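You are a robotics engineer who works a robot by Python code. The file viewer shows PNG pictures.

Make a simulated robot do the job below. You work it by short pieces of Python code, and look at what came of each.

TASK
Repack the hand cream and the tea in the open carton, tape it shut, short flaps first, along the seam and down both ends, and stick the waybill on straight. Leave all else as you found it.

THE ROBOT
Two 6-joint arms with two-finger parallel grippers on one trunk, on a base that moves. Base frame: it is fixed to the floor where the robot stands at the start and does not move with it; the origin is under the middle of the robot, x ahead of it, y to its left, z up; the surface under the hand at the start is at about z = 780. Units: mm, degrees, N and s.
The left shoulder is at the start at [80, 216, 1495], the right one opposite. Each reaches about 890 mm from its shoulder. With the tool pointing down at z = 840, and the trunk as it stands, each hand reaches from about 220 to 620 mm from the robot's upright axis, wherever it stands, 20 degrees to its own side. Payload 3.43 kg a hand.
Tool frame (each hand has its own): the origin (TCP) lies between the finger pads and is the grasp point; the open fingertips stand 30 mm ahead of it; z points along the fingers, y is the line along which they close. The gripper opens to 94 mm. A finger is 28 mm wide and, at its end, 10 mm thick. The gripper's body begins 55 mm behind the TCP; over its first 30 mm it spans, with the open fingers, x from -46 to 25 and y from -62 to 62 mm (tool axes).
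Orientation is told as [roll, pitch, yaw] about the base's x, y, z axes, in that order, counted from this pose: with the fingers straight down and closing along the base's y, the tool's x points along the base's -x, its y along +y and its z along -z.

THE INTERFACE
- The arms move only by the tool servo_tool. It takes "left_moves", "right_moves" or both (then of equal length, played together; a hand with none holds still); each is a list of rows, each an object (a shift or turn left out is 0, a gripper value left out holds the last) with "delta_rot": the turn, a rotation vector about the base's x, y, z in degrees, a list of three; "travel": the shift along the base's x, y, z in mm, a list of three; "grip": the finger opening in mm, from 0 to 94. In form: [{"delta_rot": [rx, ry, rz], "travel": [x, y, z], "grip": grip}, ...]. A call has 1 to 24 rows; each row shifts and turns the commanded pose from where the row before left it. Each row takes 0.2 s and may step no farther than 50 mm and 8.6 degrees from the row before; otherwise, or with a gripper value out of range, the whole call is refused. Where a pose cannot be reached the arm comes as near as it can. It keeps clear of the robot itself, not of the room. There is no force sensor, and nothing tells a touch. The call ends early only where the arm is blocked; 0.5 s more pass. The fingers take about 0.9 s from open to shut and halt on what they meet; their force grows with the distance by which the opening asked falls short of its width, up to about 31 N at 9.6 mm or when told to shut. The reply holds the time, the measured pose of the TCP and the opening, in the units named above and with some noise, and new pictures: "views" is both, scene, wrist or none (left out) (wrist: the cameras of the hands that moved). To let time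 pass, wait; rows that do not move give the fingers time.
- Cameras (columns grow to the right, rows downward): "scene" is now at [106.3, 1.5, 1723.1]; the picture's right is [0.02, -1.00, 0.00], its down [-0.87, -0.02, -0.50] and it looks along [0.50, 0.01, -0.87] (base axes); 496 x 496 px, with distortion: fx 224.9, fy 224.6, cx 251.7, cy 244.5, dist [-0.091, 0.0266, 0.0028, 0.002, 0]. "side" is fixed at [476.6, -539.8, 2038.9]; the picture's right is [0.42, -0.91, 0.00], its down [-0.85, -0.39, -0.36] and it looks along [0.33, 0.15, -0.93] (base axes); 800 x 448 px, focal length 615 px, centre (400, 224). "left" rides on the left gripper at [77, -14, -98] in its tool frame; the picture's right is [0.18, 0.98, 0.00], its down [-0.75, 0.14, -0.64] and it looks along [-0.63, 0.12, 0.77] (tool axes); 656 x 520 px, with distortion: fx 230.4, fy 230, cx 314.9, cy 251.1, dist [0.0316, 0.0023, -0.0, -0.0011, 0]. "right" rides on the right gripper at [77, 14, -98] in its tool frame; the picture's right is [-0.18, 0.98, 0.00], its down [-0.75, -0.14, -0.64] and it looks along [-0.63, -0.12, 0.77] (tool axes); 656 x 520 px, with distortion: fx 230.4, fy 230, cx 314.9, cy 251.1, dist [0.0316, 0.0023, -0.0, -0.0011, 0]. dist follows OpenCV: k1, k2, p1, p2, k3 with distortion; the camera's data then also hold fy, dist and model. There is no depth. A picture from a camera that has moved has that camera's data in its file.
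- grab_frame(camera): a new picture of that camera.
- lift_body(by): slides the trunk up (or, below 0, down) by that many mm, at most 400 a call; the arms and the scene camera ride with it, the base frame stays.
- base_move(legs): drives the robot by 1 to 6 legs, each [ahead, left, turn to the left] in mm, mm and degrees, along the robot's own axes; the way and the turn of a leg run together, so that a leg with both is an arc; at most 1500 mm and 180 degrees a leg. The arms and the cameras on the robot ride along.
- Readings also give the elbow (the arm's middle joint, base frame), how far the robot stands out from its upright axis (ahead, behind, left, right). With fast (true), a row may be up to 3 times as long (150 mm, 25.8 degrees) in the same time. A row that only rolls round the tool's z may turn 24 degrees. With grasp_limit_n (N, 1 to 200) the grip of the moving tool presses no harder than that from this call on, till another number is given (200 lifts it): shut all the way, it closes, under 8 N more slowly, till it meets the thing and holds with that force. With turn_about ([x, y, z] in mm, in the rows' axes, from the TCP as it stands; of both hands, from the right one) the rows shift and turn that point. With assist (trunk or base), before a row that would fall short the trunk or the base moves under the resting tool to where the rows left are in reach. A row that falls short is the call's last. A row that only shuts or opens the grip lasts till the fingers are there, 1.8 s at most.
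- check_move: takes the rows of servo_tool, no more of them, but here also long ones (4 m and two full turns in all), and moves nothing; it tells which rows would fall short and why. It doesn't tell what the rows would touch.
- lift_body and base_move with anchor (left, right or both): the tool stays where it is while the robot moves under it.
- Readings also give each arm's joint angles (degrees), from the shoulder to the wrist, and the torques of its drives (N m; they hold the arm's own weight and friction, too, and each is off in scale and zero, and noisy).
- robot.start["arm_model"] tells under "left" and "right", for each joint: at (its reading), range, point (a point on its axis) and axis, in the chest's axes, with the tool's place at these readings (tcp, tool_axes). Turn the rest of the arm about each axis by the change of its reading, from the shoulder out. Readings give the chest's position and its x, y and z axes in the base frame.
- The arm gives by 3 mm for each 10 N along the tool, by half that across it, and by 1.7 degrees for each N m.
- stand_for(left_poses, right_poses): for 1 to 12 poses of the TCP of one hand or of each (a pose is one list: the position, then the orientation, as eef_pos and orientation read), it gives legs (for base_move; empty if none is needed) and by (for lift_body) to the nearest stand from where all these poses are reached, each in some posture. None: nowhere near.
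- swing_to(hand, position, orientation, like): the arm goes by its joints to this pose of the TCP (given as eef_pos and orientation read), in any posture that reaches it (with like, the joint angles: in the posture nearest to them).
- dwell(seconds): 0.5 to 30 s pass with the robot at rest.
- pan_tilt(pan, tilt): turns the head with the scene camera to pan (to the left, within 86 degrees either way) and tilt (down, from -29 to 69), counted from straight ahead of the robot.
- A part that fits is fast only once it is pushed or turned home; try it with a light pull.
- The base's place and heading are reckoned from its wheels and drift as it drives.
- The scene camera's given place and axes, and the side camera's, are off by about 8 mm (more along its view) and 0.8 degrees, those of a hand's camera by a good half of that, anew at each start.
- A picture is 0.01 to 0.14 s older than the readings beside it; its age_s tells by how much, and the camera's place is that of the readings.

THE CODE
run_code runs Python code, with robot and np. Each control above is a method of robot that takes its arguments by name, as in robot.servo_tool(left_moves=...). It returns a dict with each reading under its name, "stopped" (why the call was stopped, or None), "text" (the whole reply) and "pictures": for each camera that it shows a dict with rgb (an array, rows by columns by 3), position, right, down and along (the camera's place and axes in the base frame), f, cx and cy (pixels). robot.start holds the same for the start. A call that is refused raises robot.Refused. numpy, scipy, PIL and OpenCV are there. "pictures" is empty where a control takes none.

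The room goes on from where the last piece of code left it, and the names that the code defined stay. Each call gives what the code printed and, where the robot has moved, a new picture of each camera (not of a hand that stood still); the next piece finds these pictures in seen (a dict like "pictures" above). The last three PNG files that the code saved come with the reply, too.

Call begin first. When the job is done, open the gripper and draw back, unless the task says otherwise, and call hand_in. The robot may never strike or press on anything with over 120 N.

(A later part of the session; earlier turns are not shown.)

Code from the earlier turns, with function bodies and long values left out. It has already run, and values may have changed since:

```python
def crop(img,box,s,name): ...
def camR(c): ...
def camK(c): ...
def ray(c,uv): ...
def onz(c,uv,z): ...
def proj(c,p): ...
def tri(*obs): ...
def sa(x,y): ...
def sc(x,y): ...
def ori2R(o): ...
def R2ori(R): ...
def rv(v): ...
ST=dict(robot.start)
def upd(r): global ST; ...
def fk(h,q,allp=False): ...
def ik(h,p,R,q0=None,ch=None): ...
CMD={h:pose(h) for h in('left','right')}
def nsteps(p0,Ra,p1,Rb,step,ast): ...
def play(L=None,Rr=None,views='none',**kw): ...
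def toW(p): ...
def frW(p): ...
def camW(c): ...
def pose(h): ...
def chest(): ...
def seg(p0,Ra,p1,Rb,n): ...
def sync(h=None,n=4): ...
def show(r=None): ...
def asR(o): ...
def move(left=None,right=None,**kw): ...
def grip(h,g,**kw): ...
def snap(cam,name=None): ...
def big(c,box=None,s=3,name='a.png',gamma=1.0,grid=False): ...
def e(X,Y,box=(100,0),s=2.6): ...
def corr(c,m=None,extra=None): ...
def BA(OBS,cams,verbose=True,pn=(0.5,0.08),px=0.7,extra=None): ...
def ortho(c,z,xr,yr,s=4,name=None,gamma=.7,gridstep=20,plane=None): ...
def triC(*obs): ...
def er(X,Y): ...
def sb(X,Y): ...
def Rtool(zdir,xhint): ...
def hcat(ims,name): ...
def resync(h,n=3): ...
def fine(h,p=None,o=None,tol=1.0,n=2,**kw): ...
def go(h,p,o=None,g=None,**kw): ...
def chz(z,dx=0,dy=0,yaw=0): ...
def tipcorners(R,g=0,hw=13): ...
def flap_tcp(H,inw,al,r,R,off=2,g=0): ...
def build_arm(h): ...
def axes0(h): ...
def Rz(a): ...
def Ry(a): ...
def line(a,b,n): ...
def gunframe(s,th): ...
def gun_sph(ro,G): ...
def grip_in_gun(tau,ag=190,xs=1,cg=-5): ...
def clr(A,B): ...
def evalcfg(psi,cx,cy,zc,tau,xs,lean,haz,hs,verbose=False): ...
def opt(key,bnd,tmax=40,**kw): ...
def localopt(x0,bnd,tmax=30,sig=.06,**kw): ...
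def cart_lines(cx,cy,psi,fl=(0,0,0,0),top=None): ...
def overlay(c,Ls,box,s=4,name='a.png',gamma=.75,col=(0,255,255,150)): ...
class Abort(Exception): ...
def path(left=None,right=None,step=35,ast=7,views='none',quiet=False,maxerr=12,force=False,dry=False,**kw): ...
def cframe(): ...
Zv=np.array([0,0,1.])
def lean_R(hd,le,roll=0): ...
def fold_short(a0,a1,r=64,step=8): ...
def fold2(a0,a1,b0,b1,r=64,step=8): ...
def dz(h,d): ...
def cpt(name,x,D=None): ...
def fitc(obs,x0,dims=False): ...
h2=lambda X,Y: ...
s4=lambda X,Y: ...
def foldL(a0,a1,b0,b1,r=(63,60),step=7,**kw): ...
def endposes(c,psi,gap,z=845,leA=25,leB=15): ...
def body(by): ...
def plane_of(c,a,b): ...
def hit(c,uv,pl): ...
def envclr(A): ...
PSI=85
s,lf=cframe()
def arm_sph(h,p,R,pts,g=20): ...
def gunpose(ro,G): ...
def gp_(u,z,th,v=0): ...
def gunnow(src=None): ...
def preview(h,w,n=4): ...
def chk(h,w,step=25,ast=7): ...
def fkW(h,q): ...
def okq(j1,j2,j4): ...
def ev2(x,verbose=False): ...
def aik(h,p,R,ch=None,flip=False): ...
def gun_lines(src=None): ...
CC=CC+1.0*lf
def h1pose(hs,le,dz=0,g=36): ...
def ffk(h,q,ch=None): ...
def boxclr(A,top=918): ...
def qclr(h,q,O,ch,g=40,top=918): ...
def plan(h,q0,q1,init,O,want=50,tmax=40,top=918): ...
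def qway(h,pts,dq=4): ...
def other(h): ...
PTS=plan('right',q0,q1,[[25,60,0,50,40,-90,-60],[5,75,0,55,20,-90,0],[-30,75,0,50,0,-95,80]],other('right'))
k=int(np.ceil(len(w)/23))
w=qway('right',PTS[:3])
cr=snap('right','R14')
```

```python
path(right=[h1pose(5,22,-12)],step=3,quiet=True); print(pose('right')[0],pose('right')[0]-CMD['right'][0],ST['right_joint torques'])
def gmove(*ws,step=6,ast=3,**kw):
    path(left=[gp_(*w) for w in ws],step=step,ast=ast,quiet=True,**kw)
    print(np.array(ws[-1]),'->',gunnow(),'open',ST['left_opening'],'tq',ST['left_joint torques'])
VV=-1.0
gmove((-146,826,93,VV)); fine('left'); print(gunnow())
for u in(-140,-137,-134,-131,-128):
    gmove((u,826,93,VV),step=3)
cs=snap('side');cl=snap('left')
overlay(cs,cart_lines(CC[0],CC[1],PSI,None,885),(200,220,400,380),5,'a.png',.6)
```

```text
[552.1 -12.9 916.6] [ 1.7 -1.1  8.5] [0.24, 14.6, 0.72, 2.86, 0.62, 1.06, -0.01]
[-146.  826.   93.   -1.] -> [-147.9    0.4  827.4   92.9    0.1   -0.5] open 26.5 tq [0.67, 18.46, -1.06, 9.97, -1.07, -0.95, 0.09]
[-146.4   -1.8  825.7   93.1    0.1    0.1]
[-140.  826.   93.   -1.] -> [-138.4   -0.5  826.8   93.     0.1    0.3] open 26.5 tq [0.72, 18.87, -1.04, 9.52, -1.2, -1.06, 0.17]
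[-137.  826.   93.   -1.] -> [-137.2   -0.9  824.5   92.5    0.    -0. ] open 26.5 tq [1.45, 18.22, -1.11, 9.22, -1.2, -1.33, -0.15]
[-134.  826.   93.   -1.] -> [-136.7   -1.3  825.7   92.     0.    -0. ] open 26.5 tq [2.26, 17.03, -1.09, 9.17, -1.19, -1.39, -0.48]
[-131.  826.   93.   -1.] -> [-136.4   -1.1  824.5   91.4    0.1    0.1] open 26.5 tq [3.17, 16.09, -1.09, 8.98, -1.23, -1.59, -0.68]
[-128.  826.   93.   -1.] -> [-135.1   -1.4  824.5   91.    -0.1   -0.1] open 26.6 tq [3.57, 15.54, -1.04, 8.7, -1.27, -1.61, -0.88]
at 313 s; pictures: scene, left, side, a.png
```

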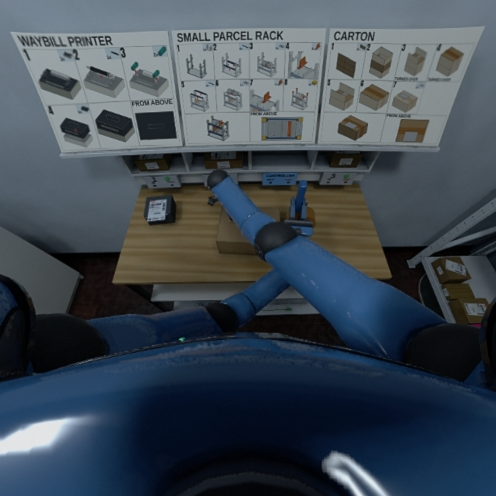

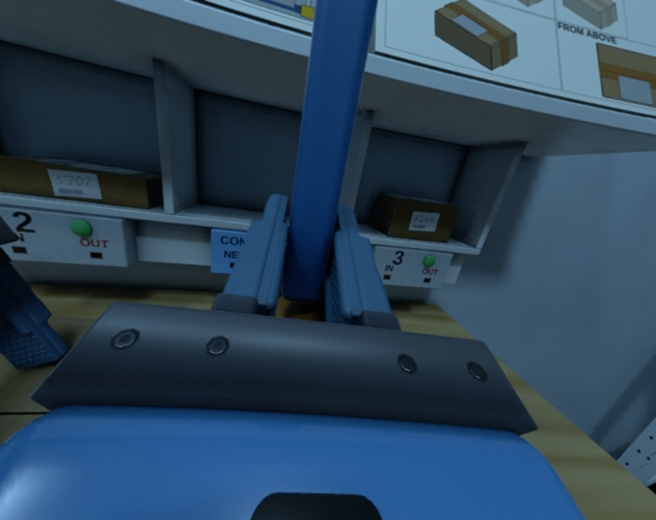

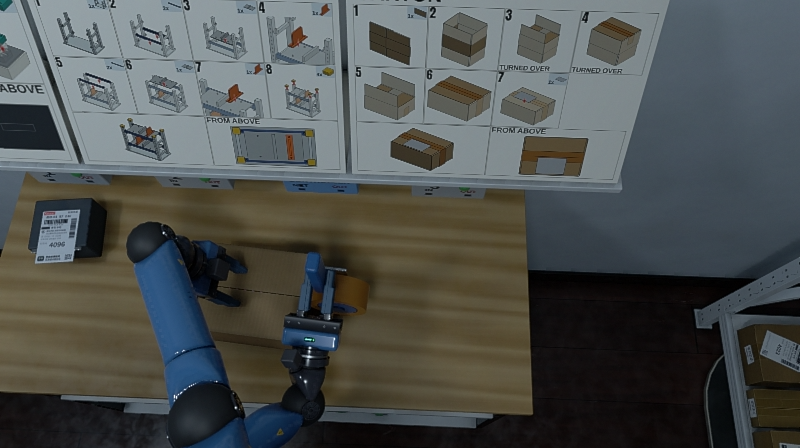

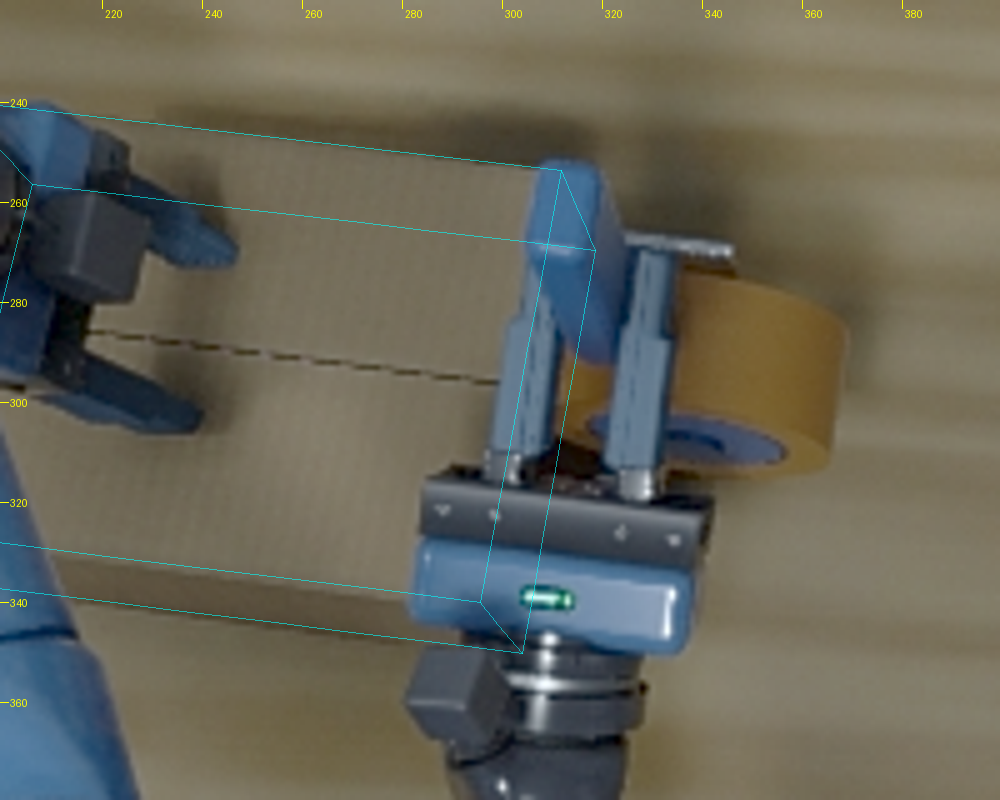

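```python
upd(robot.dwell(seconds=1))
for z in(836,848,860,872,882):
    gmove((-129,z,93,VV),step=4)
cr=snap('right'); big(cr,(260,230,400,320),7,'a.png',.6,True)
```

```text
[-129.  836.   93.   -1.] -> [-133.3   -1.8  834.9   91.4    0.     0.1] open 26.6 tq [3.0, 16.32, -1.01, 9.23, -1.35, -1.5, -0.7]
[-129.  848.   93.   -1.] -> [-132.9   -0.6  848.    91.4   -0.1   -0. ] open 26.6 tq [2.99, 16.32, -1.02, 9.51, -1.37, -1.44, -0.76]
[-129.  860.   93.   -1.] -> [-132.2    0.6  858.    91.7   -0.1    0.1] open 26.6 tq [2.6, 16.93, -1.09, 9.95, -1.36, -1.26, -0.64]
[-129.  872.   93.   -1.] -> [-133.3    0.9  871.8   91.7    0.1    0. ] open 26.6 tq [2.38, 16.32, -1.03, 9.91, -1.53, -1.31, -0.57]
[-129.  882.   93.   -1.] -> [-132.1    1.3  879.9   91.5   -0.1   -0. ] open 26.6 tq [2.87, 16.2, -1.14, 10.02, -1.49, -1.2, -0.7]
at 319 s; pictures: scene, left, side, a.png
```

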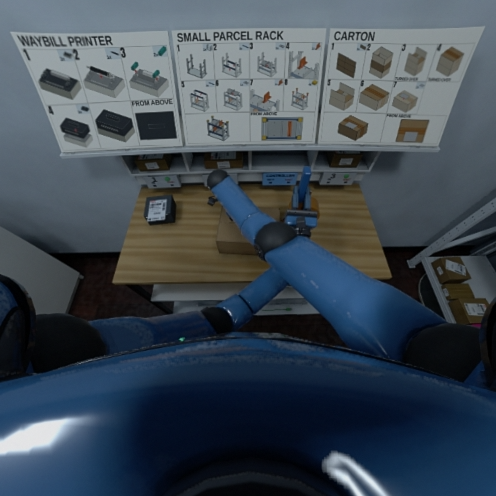

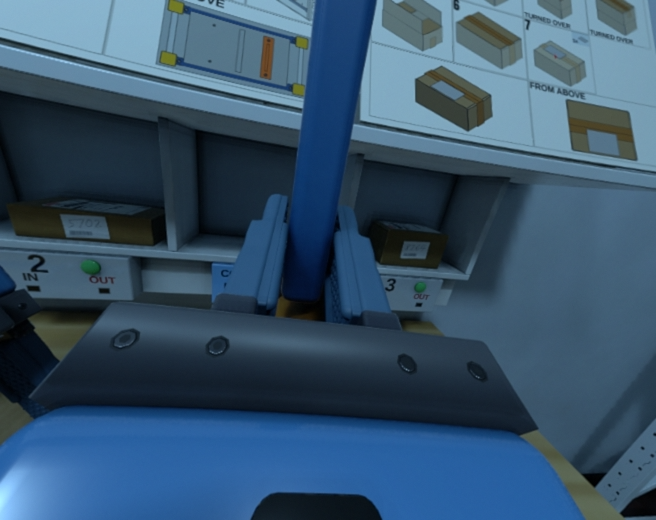

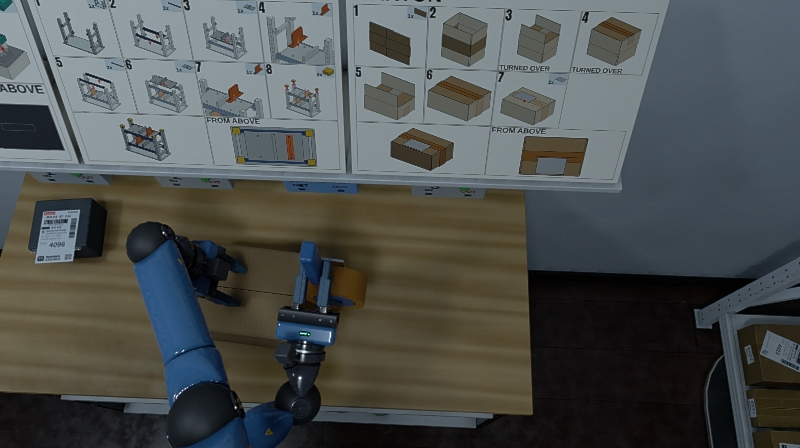

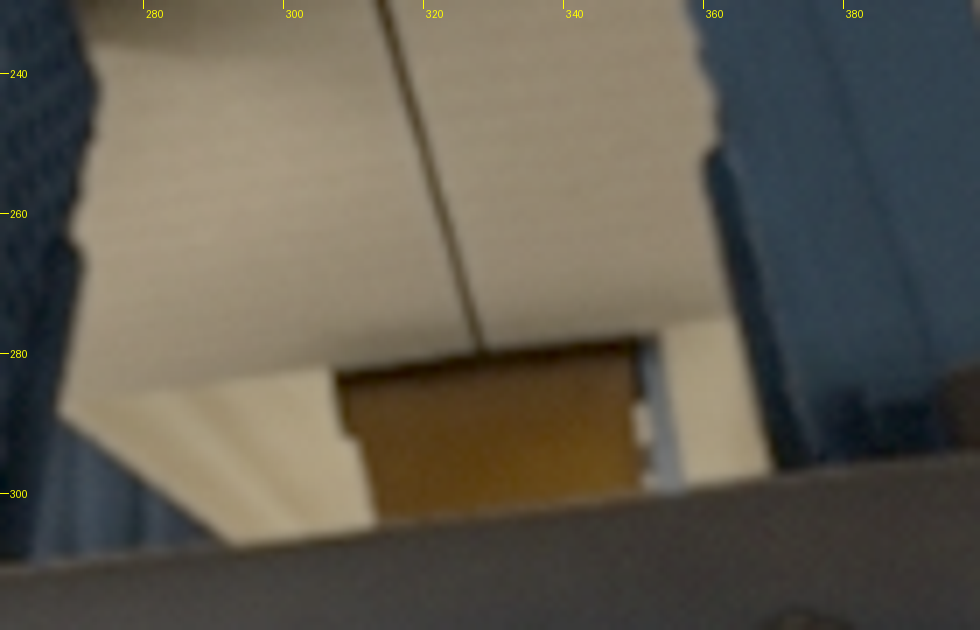

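```python
gmove((-128,888,93,VV),(-126,893,94,VV),step=3)
gmove((-122,896,95,VV),(-116,896,96,VV),step=3)
gmove((-105,895,97,VV),step=4)
gmove((-90,895,98,VV),step=4)
gmove((-72,895,100,VV),step=4)
cr=snap('right'); big(cr,(260,200,400,320),7,'a.png',.6,True)
cs=snap('side'); big(cs,(220,220,400,380),5,'b.png',.6,True)
cc=snap('scene'); big(cc,(220,170,340,280),8,'c.png',.6,True)
```

```text
[-126.  893.   94.   -1.] -> [-125.6   -0.9  893.2   93.6    0.2    0.6] open 26.5 tq [1.74, 15.27, -1.08, 8.84, -1.02, -0.77, -0.06]
[-116.  896.   96.   -1.] -> [-117.2   -0.4  898.    95.8    0.2    0.4] open 26.5 tq [1.33, 13.42, -1.07, 7.7, -0.25, -0.43, 0.29]
[-105.  895.   97.   -1.] -> [-103.5   -1.5  897.9   97.4    0.2    0.4] open 26.5 tq [1.57, 12.4, -1.08, 7.25, -0.05, -0.37, 0.33]
[-90. 895.  98.  -1.] -> [-88.   -0.2 897.7  98.6   0.1   0.5] open 26.5 tq [0.95, 13.02, -1.07, 6.66, -0.13, -0.48, 0.49]
[-72. 895. 100.  -1.] -> [-70.2  -1.1 897.1 100.4   0.3   0.4] open 26.5 tq [1.4, 12.03, -1.09, 7.53, -0.07, -0.43, 0.37]
at 324 s; pictures: scene, left, side, a.png, b.png, c.png
```

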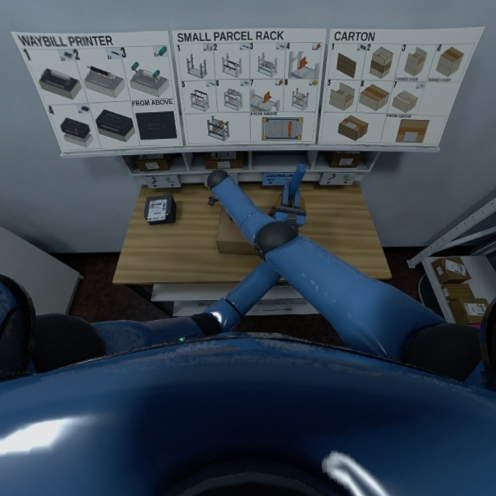

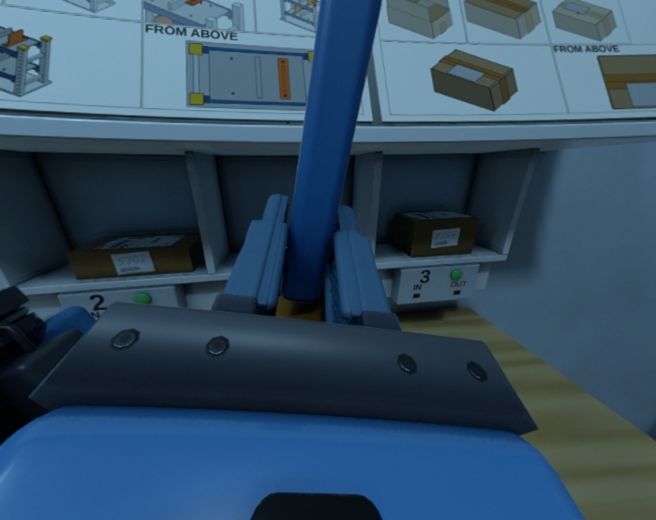

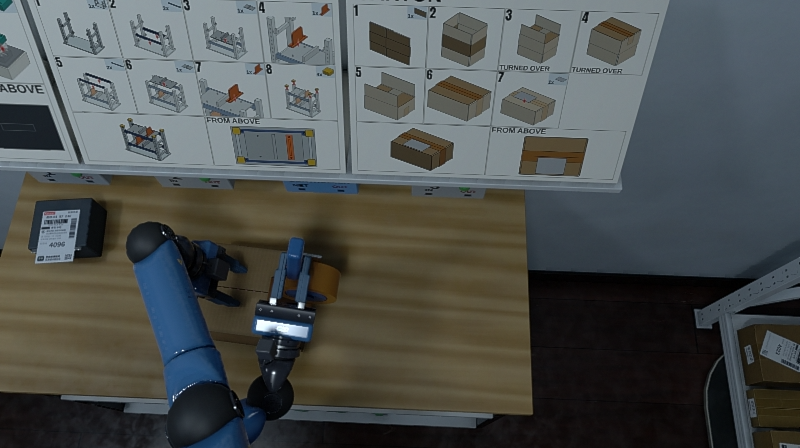

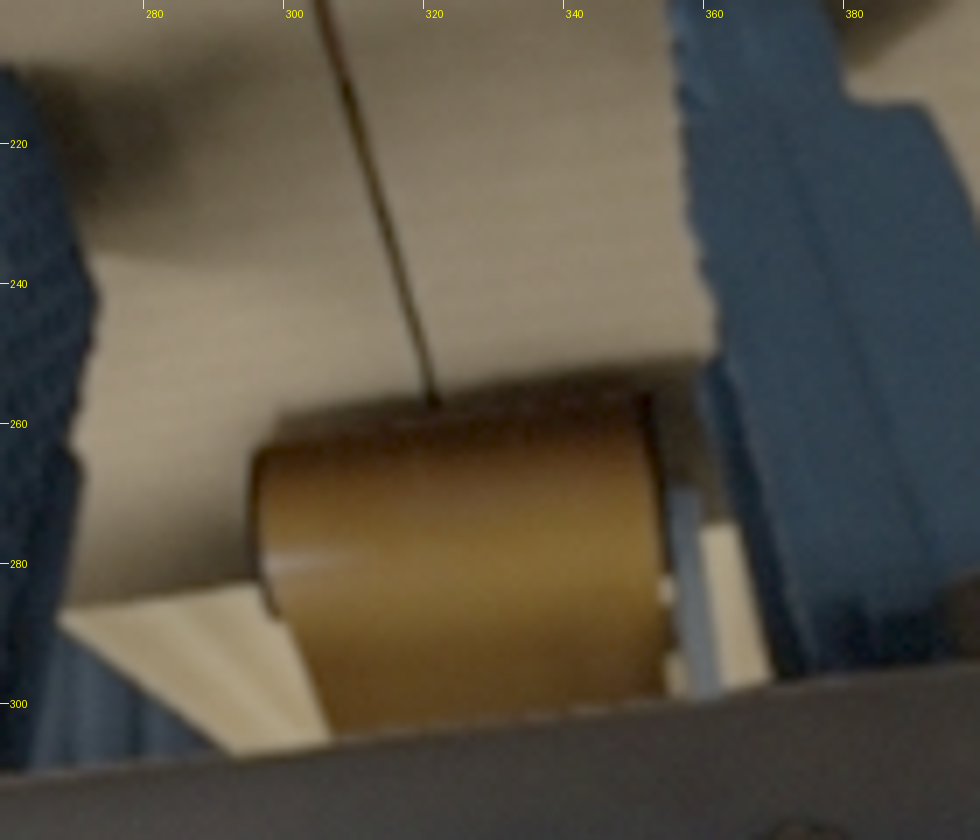

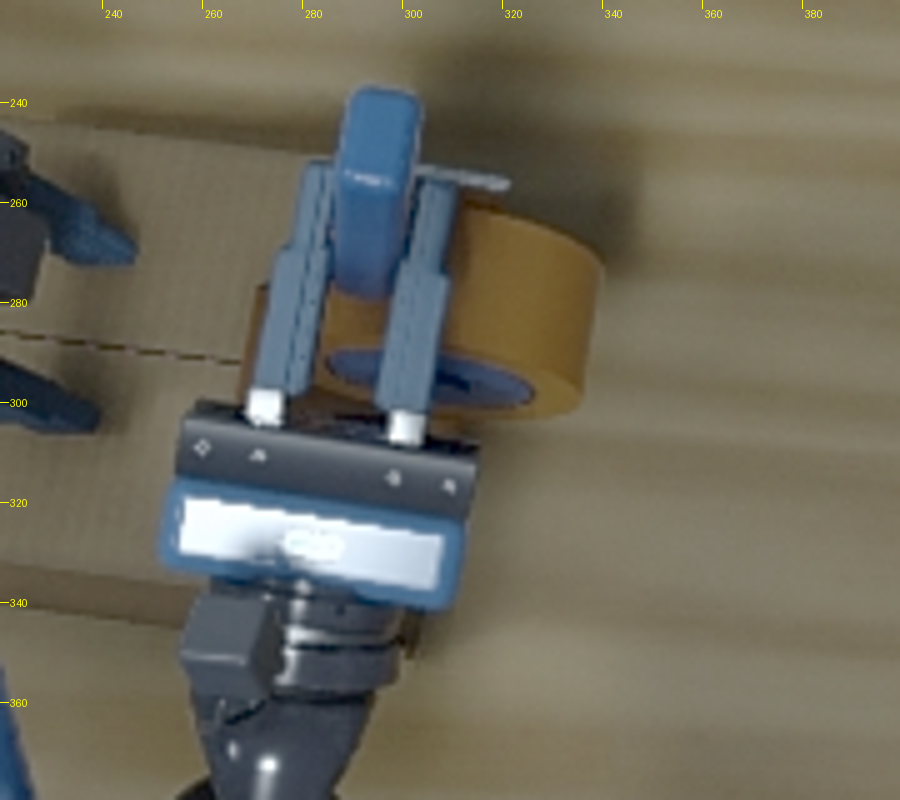

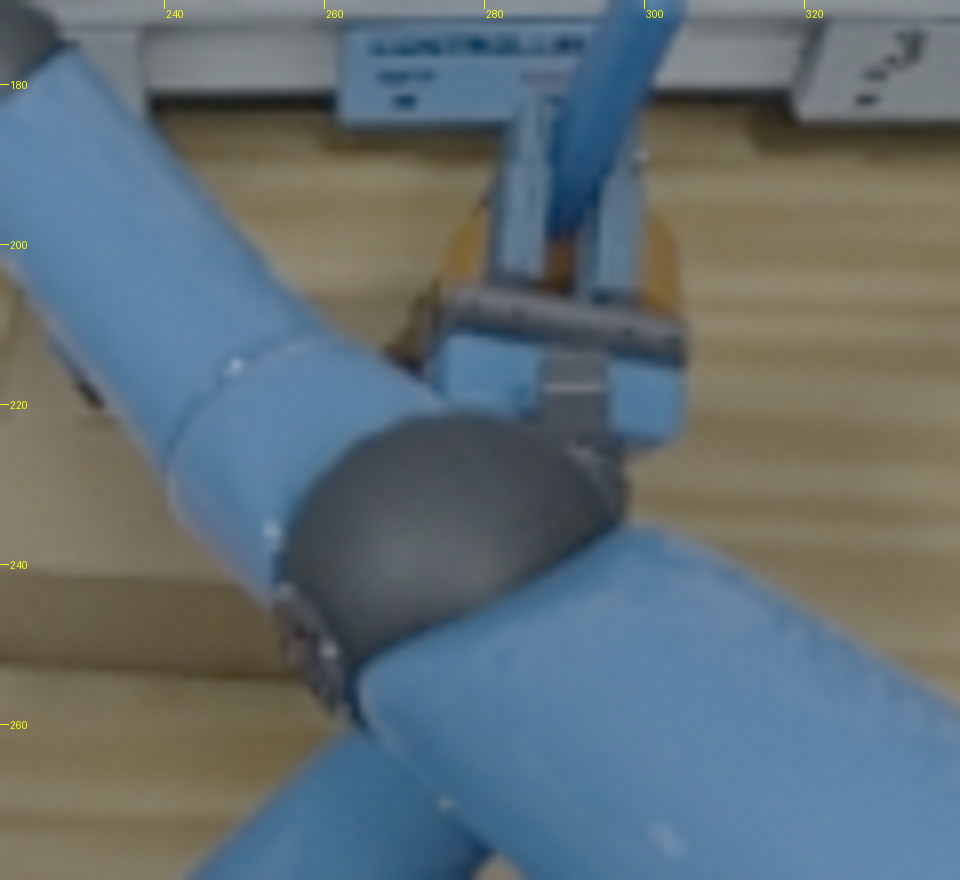

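```python
gmove((-55,895,100,VV),step=4)
def sph_at(h,p,R,g=26): return arm_sph(h,p,R,aik(h,p,R)[2],g)[3:]
Otilt=np.vstack([sph_at('left',*gp_(-55,895,th)) for th in(100,88,76,64,52,45)])
q0=aik('right',*CMD['right'])[0]; qh=aik('right',*h1pose(15,22,45))[0]; ch=chest()
print(qclr('right',qh,other('right'),ch,top=888))
best=None;rng=np.random.default_rng(1)
for i in range(4000):
    q=np.array([rng.uniform(-45,-10),rng.uniform(35,100),0,rng.uniform(30,110),rng.uniform(-20,110),rng.uniform(-108,-60),rng.uniform(40,130)])
    c=qclr('right',q,Otilt,ch,top=888); sc_=min(c.min(),60)-.1*np.abs(q-qh).sum()
    if best is None or sc_>best[0]: best=(sc_,q,c)
print(best,ffk('right',best[1])[0])
PA=plan('right',qh,best[1],[PTS[3]],other('right'),tmax=15,top=888)
```

```text
[-55. 895. 100.  -1.] -> [-53.   -0.4 896.8 100.4   0.3   0.4] open 26.5 tq [1.02, 11.44, -1.04, 7.08, -0.02, -0.52, 0.41]
[ 44.   60.1  68.2 153.7  61.3 284.2]
(np.float64(52.15100655331152), array([-40.4,  62.3,   0. ,  53.9,  14.9, -96.7, 127.8]), array([ 77.6,  67.8, 286.1, 336.7,  83.1, 260.2])) [ 538.7  230.  1151.2]
[ -32.9   53.2    0.    39.2  -18.5 -104.7  122.1] [551.2  -1.8 965.1] 44
[-38.5  58.8   0.   48.8   4.8 -99.9 125.6] [ 546.5  163.8 1069. ] 57
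[-40.4  62.3   0.   53.9  14.9 -96.7 127.8] [ 538.7  230.  1151.2] 0
at 325 s; pictures: scene, left, side
```

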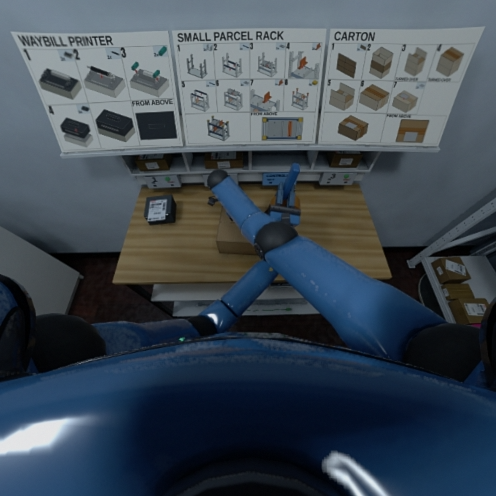

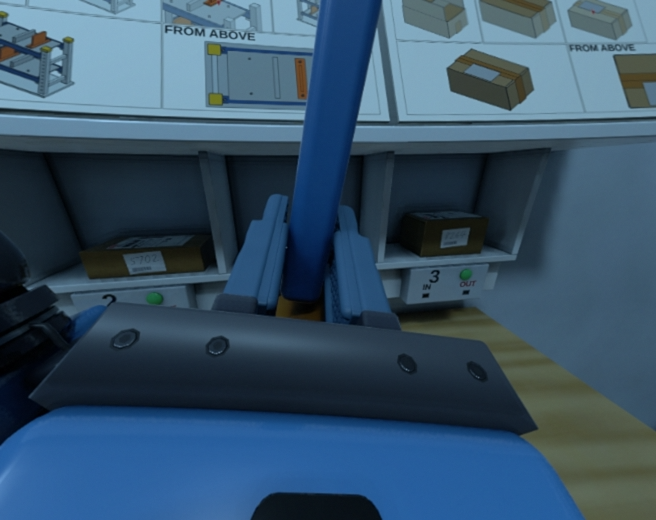

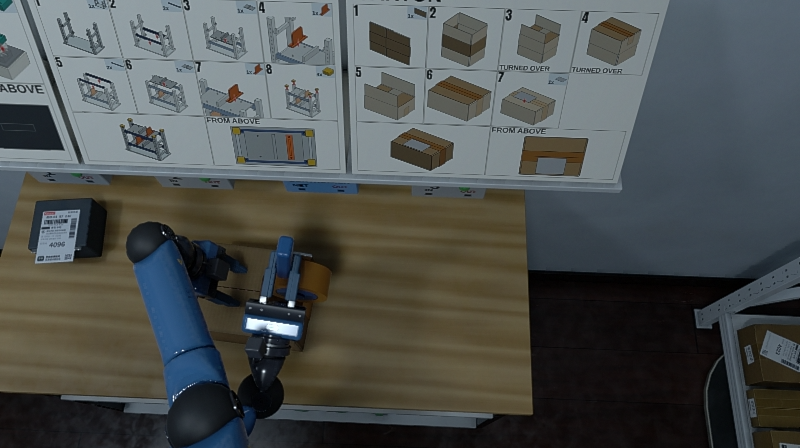

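```python
path(right=[h1pose(5,22,8)],step=5,quiet=True); cr=snap('right'); big(cr,(160,60,460,320),3.5,'a.png',.6,True)
path(right=[h1pose(15,22,45)],step=12,quiet=True)
path(right=qway('right',PA),step=45,ast=8); show(); print(gunnow(),ST['left_joint torques'])
```

```text
left [ 530.9 -147.  1078.4] [-151.    67.1   22. ] open 26.5 q [ -42.4   12.3    0.    82.  -116.9  -38.7  -82.8] dev [2.4 0.4 2.5]
right [ 541.3  229.4 1147.2] [  7.6  22.8 -84.6] open 56.4 q [-40.3  61.9   0.   54.4  15.  -97.  127.8] dev [ 0.8 -1.1 -1.6]
chest [ -56.   -20.1 1364. ] t 329.9 stopped None
[-52.3  -3.8 898.3 100.7   0.2   0.3] [0.79, 10.5, -1.09, 6.46, 0.32, -0.33, 0.54]
at 330 s; pictures: scene, right, side, a.png
```

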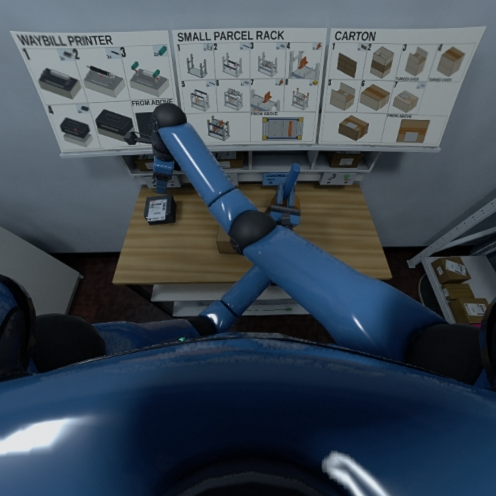

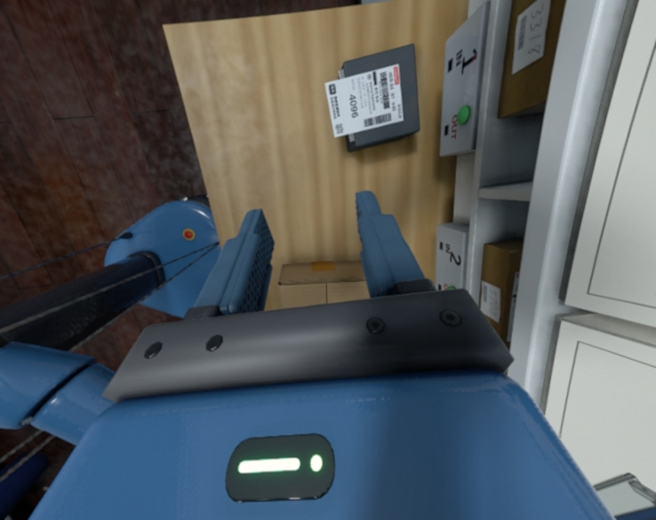

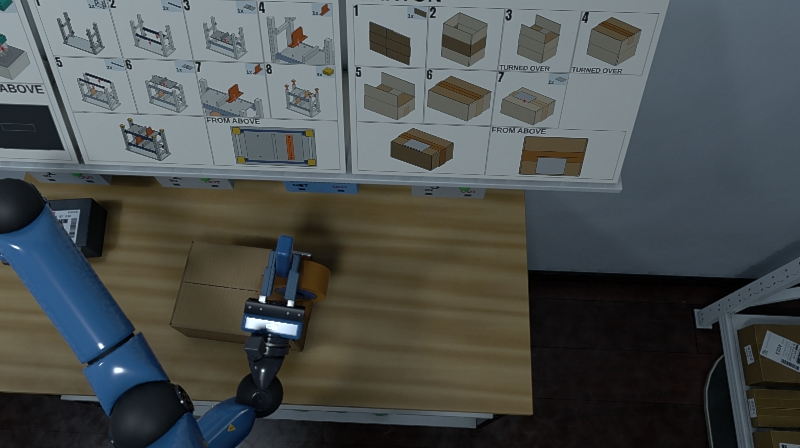

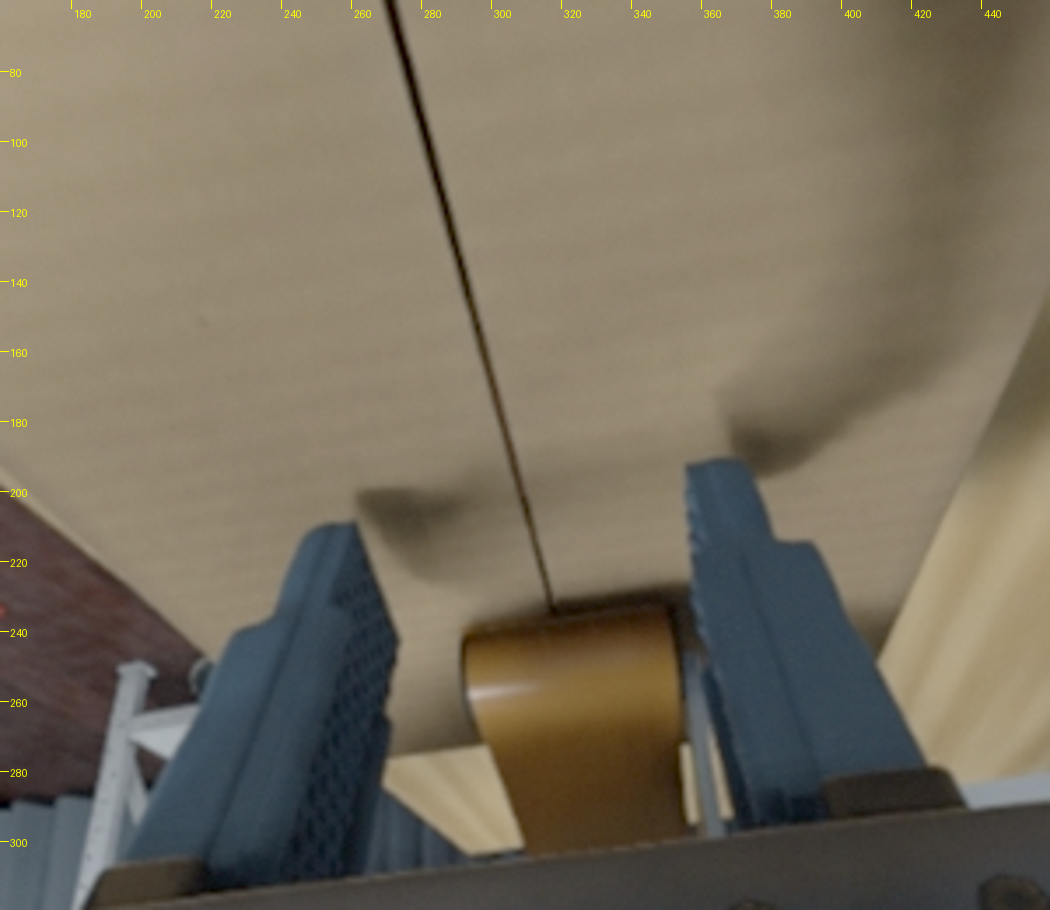

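```python
VV=2.0
for th in(85,70,55):
    gmove(*[(-53,895,t,VV) for t in(th+10,th+5,th)],step=20,ast=5)
cs=snap('side'); big(cs,(180,220,360,380),6,'b.png',.6,True)
```

```text
[-53. 895.  85.   2.] -> [-48.3  -1.2 897.2  85.6   0.3   0.2] open 26.5 tq [0.09, 9.0, -1.16, 5.3, 0.33, -0.19, 0.32]
[-53. 895.  70.   2.] -> [-48.9   0.4 897.4  69.9   0.1   0.3] open 26.5 tq [-0.19, 9.08, -1.04, 5.28, -0.14, 0.0, 0.1]
[-53. 895.  55.   2.] -> [-50.1   1.7 897.1  54.4  -0.1   0.6] open 26.5 tq [0.12, 9.4, -1.07, 6.62, -0.65, -0.06, -0.12]
at 333 s; pictures: scene, left, side, b.png
```

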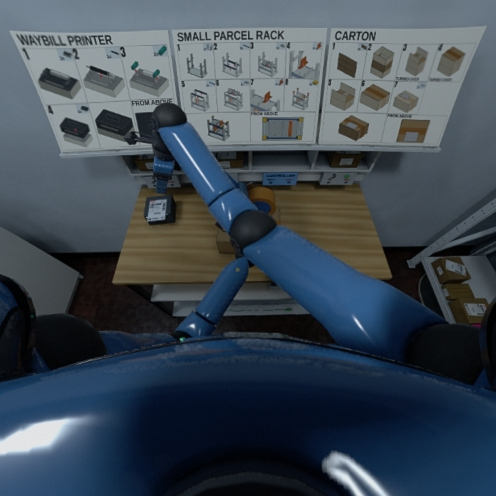

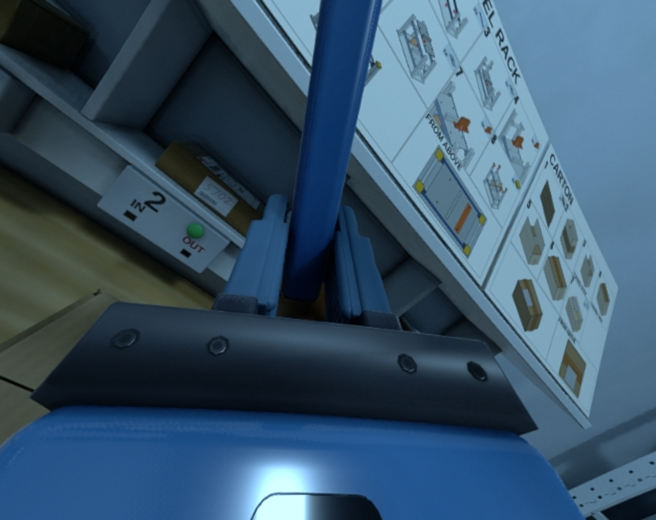

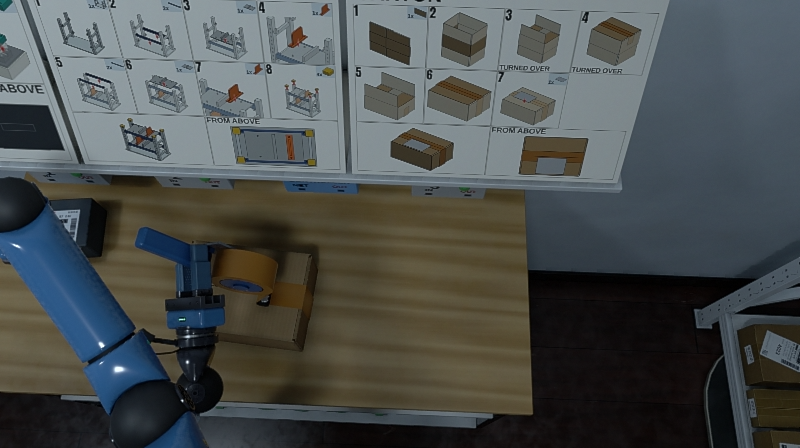

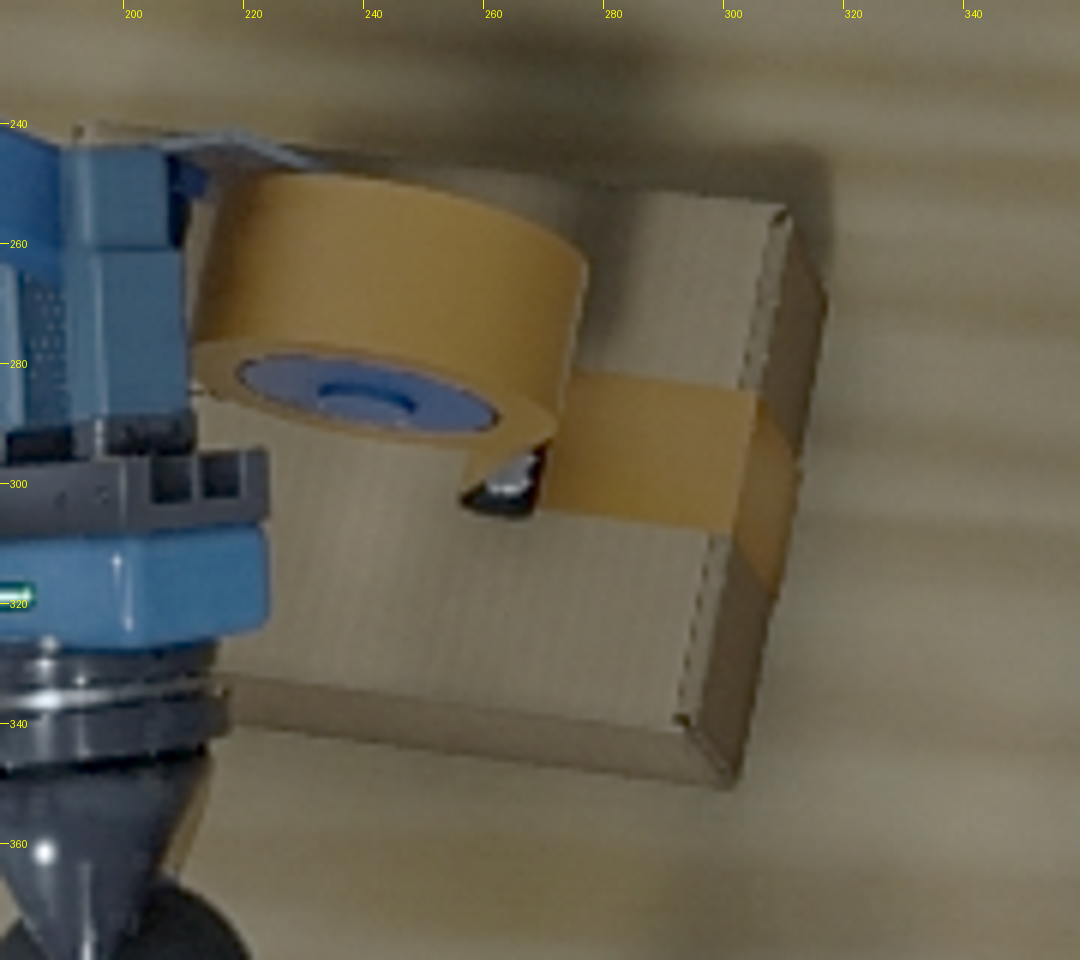

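```python
gmove((-40,894,54,VV),(-25,894,52,VV),step=4)
cs=snap('side'); overlay(cs,cart_lines(CC[0],CC[1],PSI,None,885),(160,220,340,380),6,'a.png',.6)
def h2pose(hs,le,dz=0):
    Rh=lean_R(s,le); tip=CC+hs*s+(885+14*np.sin(np.radians(le))+dz)*Zv; return (tip-30*Rh[:,2],Rh)
O=other('right')
for le in(25,32,40):
    for d in(0,50):
        q,m,_=aik('right',*h2pose(-98,le,d)); print(le,d,q,qclr('right',q,O,chest(),top=885))
q0=aik('right',*CMD['right'])[0]; q1=aik('right',*h2pose(-110,35,50))[0]
PB=plan('right',q0,q1,[[-30,65,0,75,40,-100,80],[0,55,0,85,60,-100,0],[20,45,0,75,50,-100,-60]],O,tmax=40,top=885)
```

```text
[-25. 894.  52.   2.] -> [-27.    0.2 896.5  50.7  -0.2   0.2] open 26.5 tq [0.96, 7.23, -1.0, 6.4, -0.65, -0.12, -0.59]
25 0 [  -4.6   27.9    0.    76.4   25.2 -100.2  -77.9] [ 32.9  88.2  24.6 107.1  84.1 270.5]
25 50 [  -4.6   29.6    0.    82.7   26.1 -107.4  -74.3] [ 35.6  86.2  74.6 157.1  48.  292.2]
32 0 [ -1.8  27.2   0.   75.3  32.3 -98.6 -80.1] [ 45.9  93.1  25.3 107.8  92.1 265.7]
32 50 [  -1.8   28.7    0.    81.9   33.3 -105.4  -75.5] [ 47.7  88.4  75.3 157.8  57.9 286.3]
40 0 [  1.1  26.8   0.   72.8  40.3 -96.8 -83.1] [ 53.7 101.3  25.7 108.2 101.2 260.3]
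40 50 [   1.1   27.9    0.    80.1   41.3 -103.1  -77.5] [ 49.7  90.7  75.7 158.2  69.5 279.3]
[-40.4  62.3   0.   54.   14.9 -96.8 127.8] [ 540.4  230.5 1148.8] 50
[-20.   52.1   0.   79.5  64.7 -98.8  51. ] [ 537.1  113.2 1268.4] 50
[   0.5   39.2    0.    89.4   61.4 -107.   -10.5] [ 562.9 -100.2 1165.2] 49
[   6.1   32.5    0.    85.7   42.8 -106.8  -39.5] [ 566.  -192.3 1040.7] 51
[   0.7   28.3    0.    81.5   36.5 -105.3  -77.2] [ 537.9 -154.6  967.6] 0
at 336 s; pictures: scene, left, side, a.png
```

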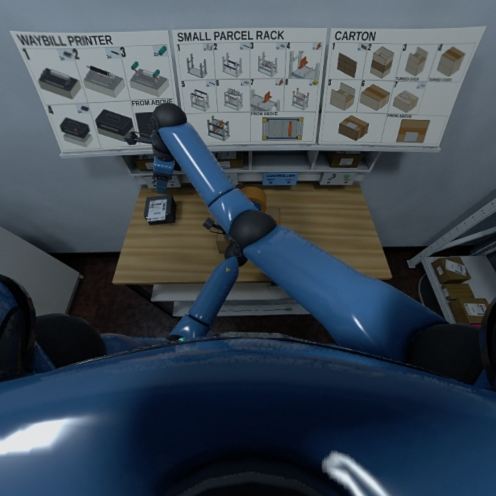

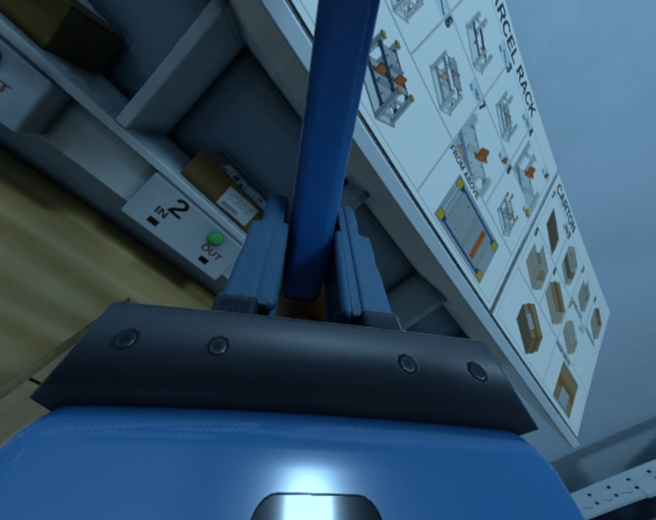

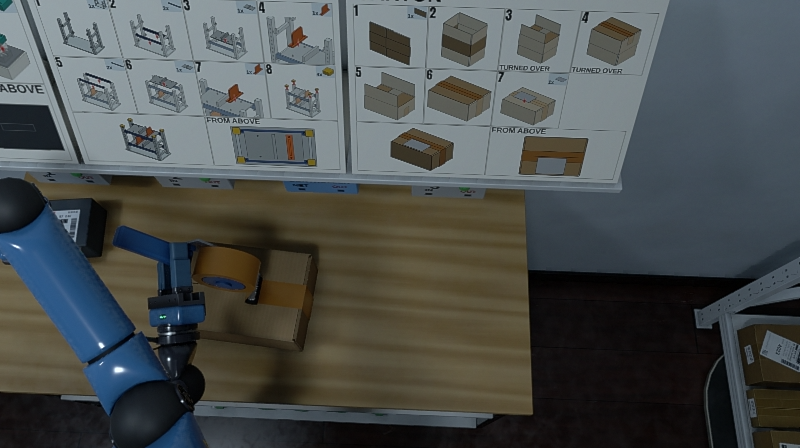

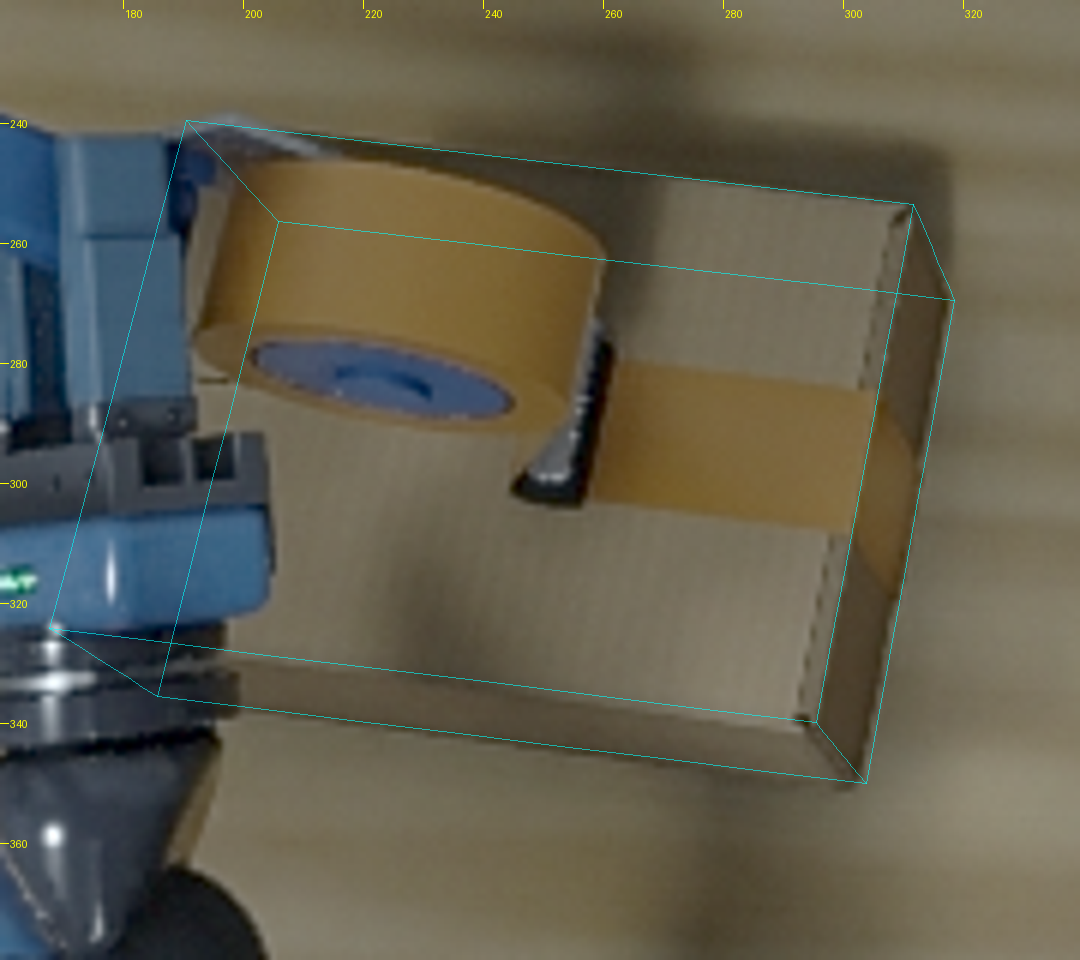

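```python
w=qway('right',PB); k=int(np.ceil(len(w)/23)); print(chk('right',w[k-1::k]+[w[-1]])['text']); w[0]=w[0]+(66,)
path(right=w,step=45,ast=8); fine('right')
cr=snap('right','R15'); overlay(cr,gun_lines()+cart_lines(CC[0],CC[1],PSI,(None,None,90,90),885),(140,40,500,320),3,'a.png',.6)
path(right=[h2pose(-92,35,25),h2pose(-92,35,6)],step=10,quiet=True); fine('right')
for d in(0,-3,-6,-8):
    path(right=[h2pose(-92,35,d)],step=3,quiet=True); print(d,pose('right')[0],pose('right')[0]-CMD['right'][0],ST['right_joint torques'])
print(gunnow())
```

```text
every row is in reach
0 [ 540.2 -136.1  918.3] [0.7 0.6 0.7] [0.88, 15.84, 0.78, 6.92, 0.57, 0.03, -0.11]
-3 [ 540.9 -137.8  917.4] [ 1.4 -1.1  2.8] [1.26, 14.61, 0.74, 6.0, 0.37, -0.07, -0.16]
-6 [ 540.7 -138.   917.2] [ 1.2 -1.3  5.6] [2.33, 11.65, 0.69, 3.78, -0.67, 0.01, -0.31]
-8 [ 540.7 -138.   917.1] [ 1.2 -1.3  7.5] [0.72, 11.55, 0.76, 3.12, -0.88, 0.1, -0.24]
[-25.9   0.7 896.9  50.9  -0.    0.4]
at 352 s; pictures: scene, right, side, a.png
```

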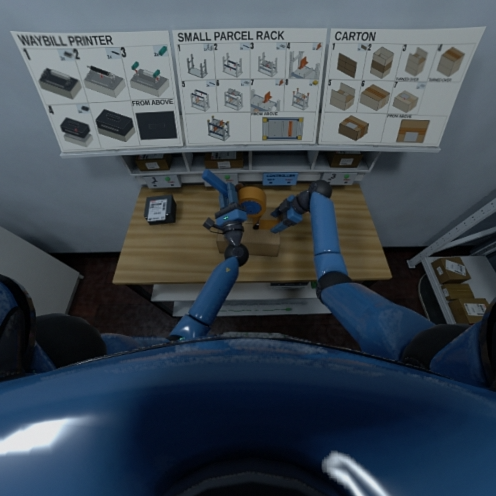

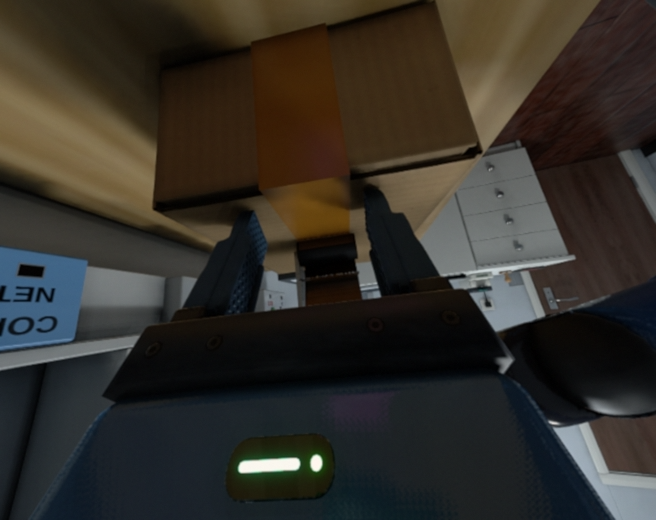

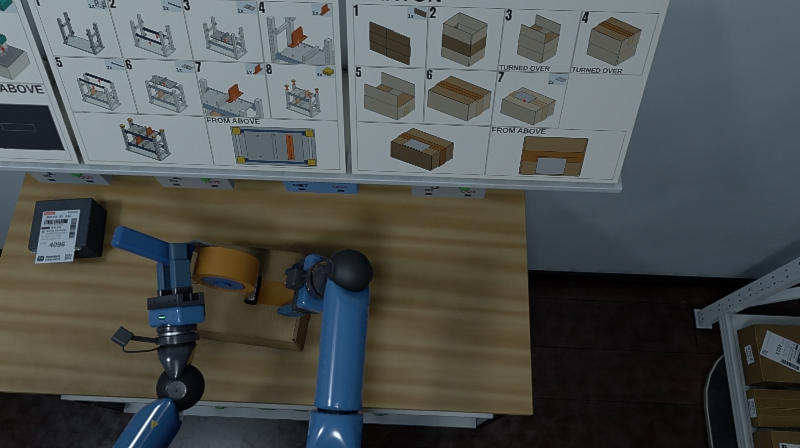

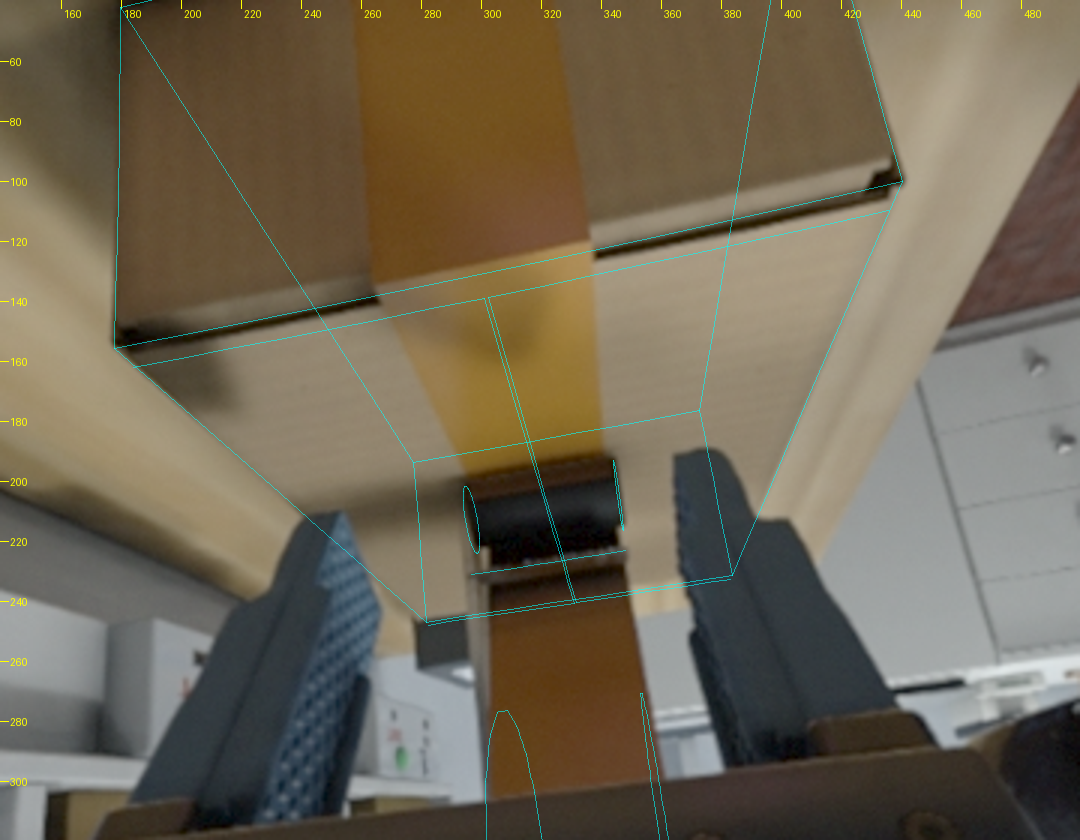

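```python
VV=1.0
gmove((5,893.5,48,VV),step=5)
gmove((40,893,43,VV),step=5)
gmove((75,892.5,37,VV),step=5)
gmove((100,892,33,VV),(116,892,30,VV),step=5)
cr=snap('right'); big(cr,(240,160,400,310),6,'a.png',.6,True)
cs=snap('side'); overlay(cs,cart_lines(CC[0],CC[1],PSI,None,885),(130,220,340,380),5,'b.png',.6)
```

```text
[  5.  893.5  48.    1. ] -> [  5.8   1.1 895.6  47.3   0.    0.1] open 26.5 tq [1.06, 7.9, -1.04, 7.79, -0.71, -0.21, -0.41]
[ 40. 893.  43.   1.] -> [ 38.8   1.7 895.7  41.4  -0.1  -0.1] open 26.5 tq [1.16, 6.9, -1.0, 6.94, -0.88, -0.3, -0.51]
[ 75.  892.5  37.    1. ] -> [ 73.2   1.1 895.5  35.8  -0.3   0. ] open 26.5 tq [1.35, 7.16, -1.05, 7.67, -0.89, -0.34, -0.53]
[116. 892.  30.   1.] -> [116.9   1.3 894.4  28.5  -0.1  -0.2] open 26.5 tq [1.17, 7.54, -1.06, 7.08, -0.8, -0.42, -0.81]
at 362 s; pictures: scene, left, side, a.png, b.png
```

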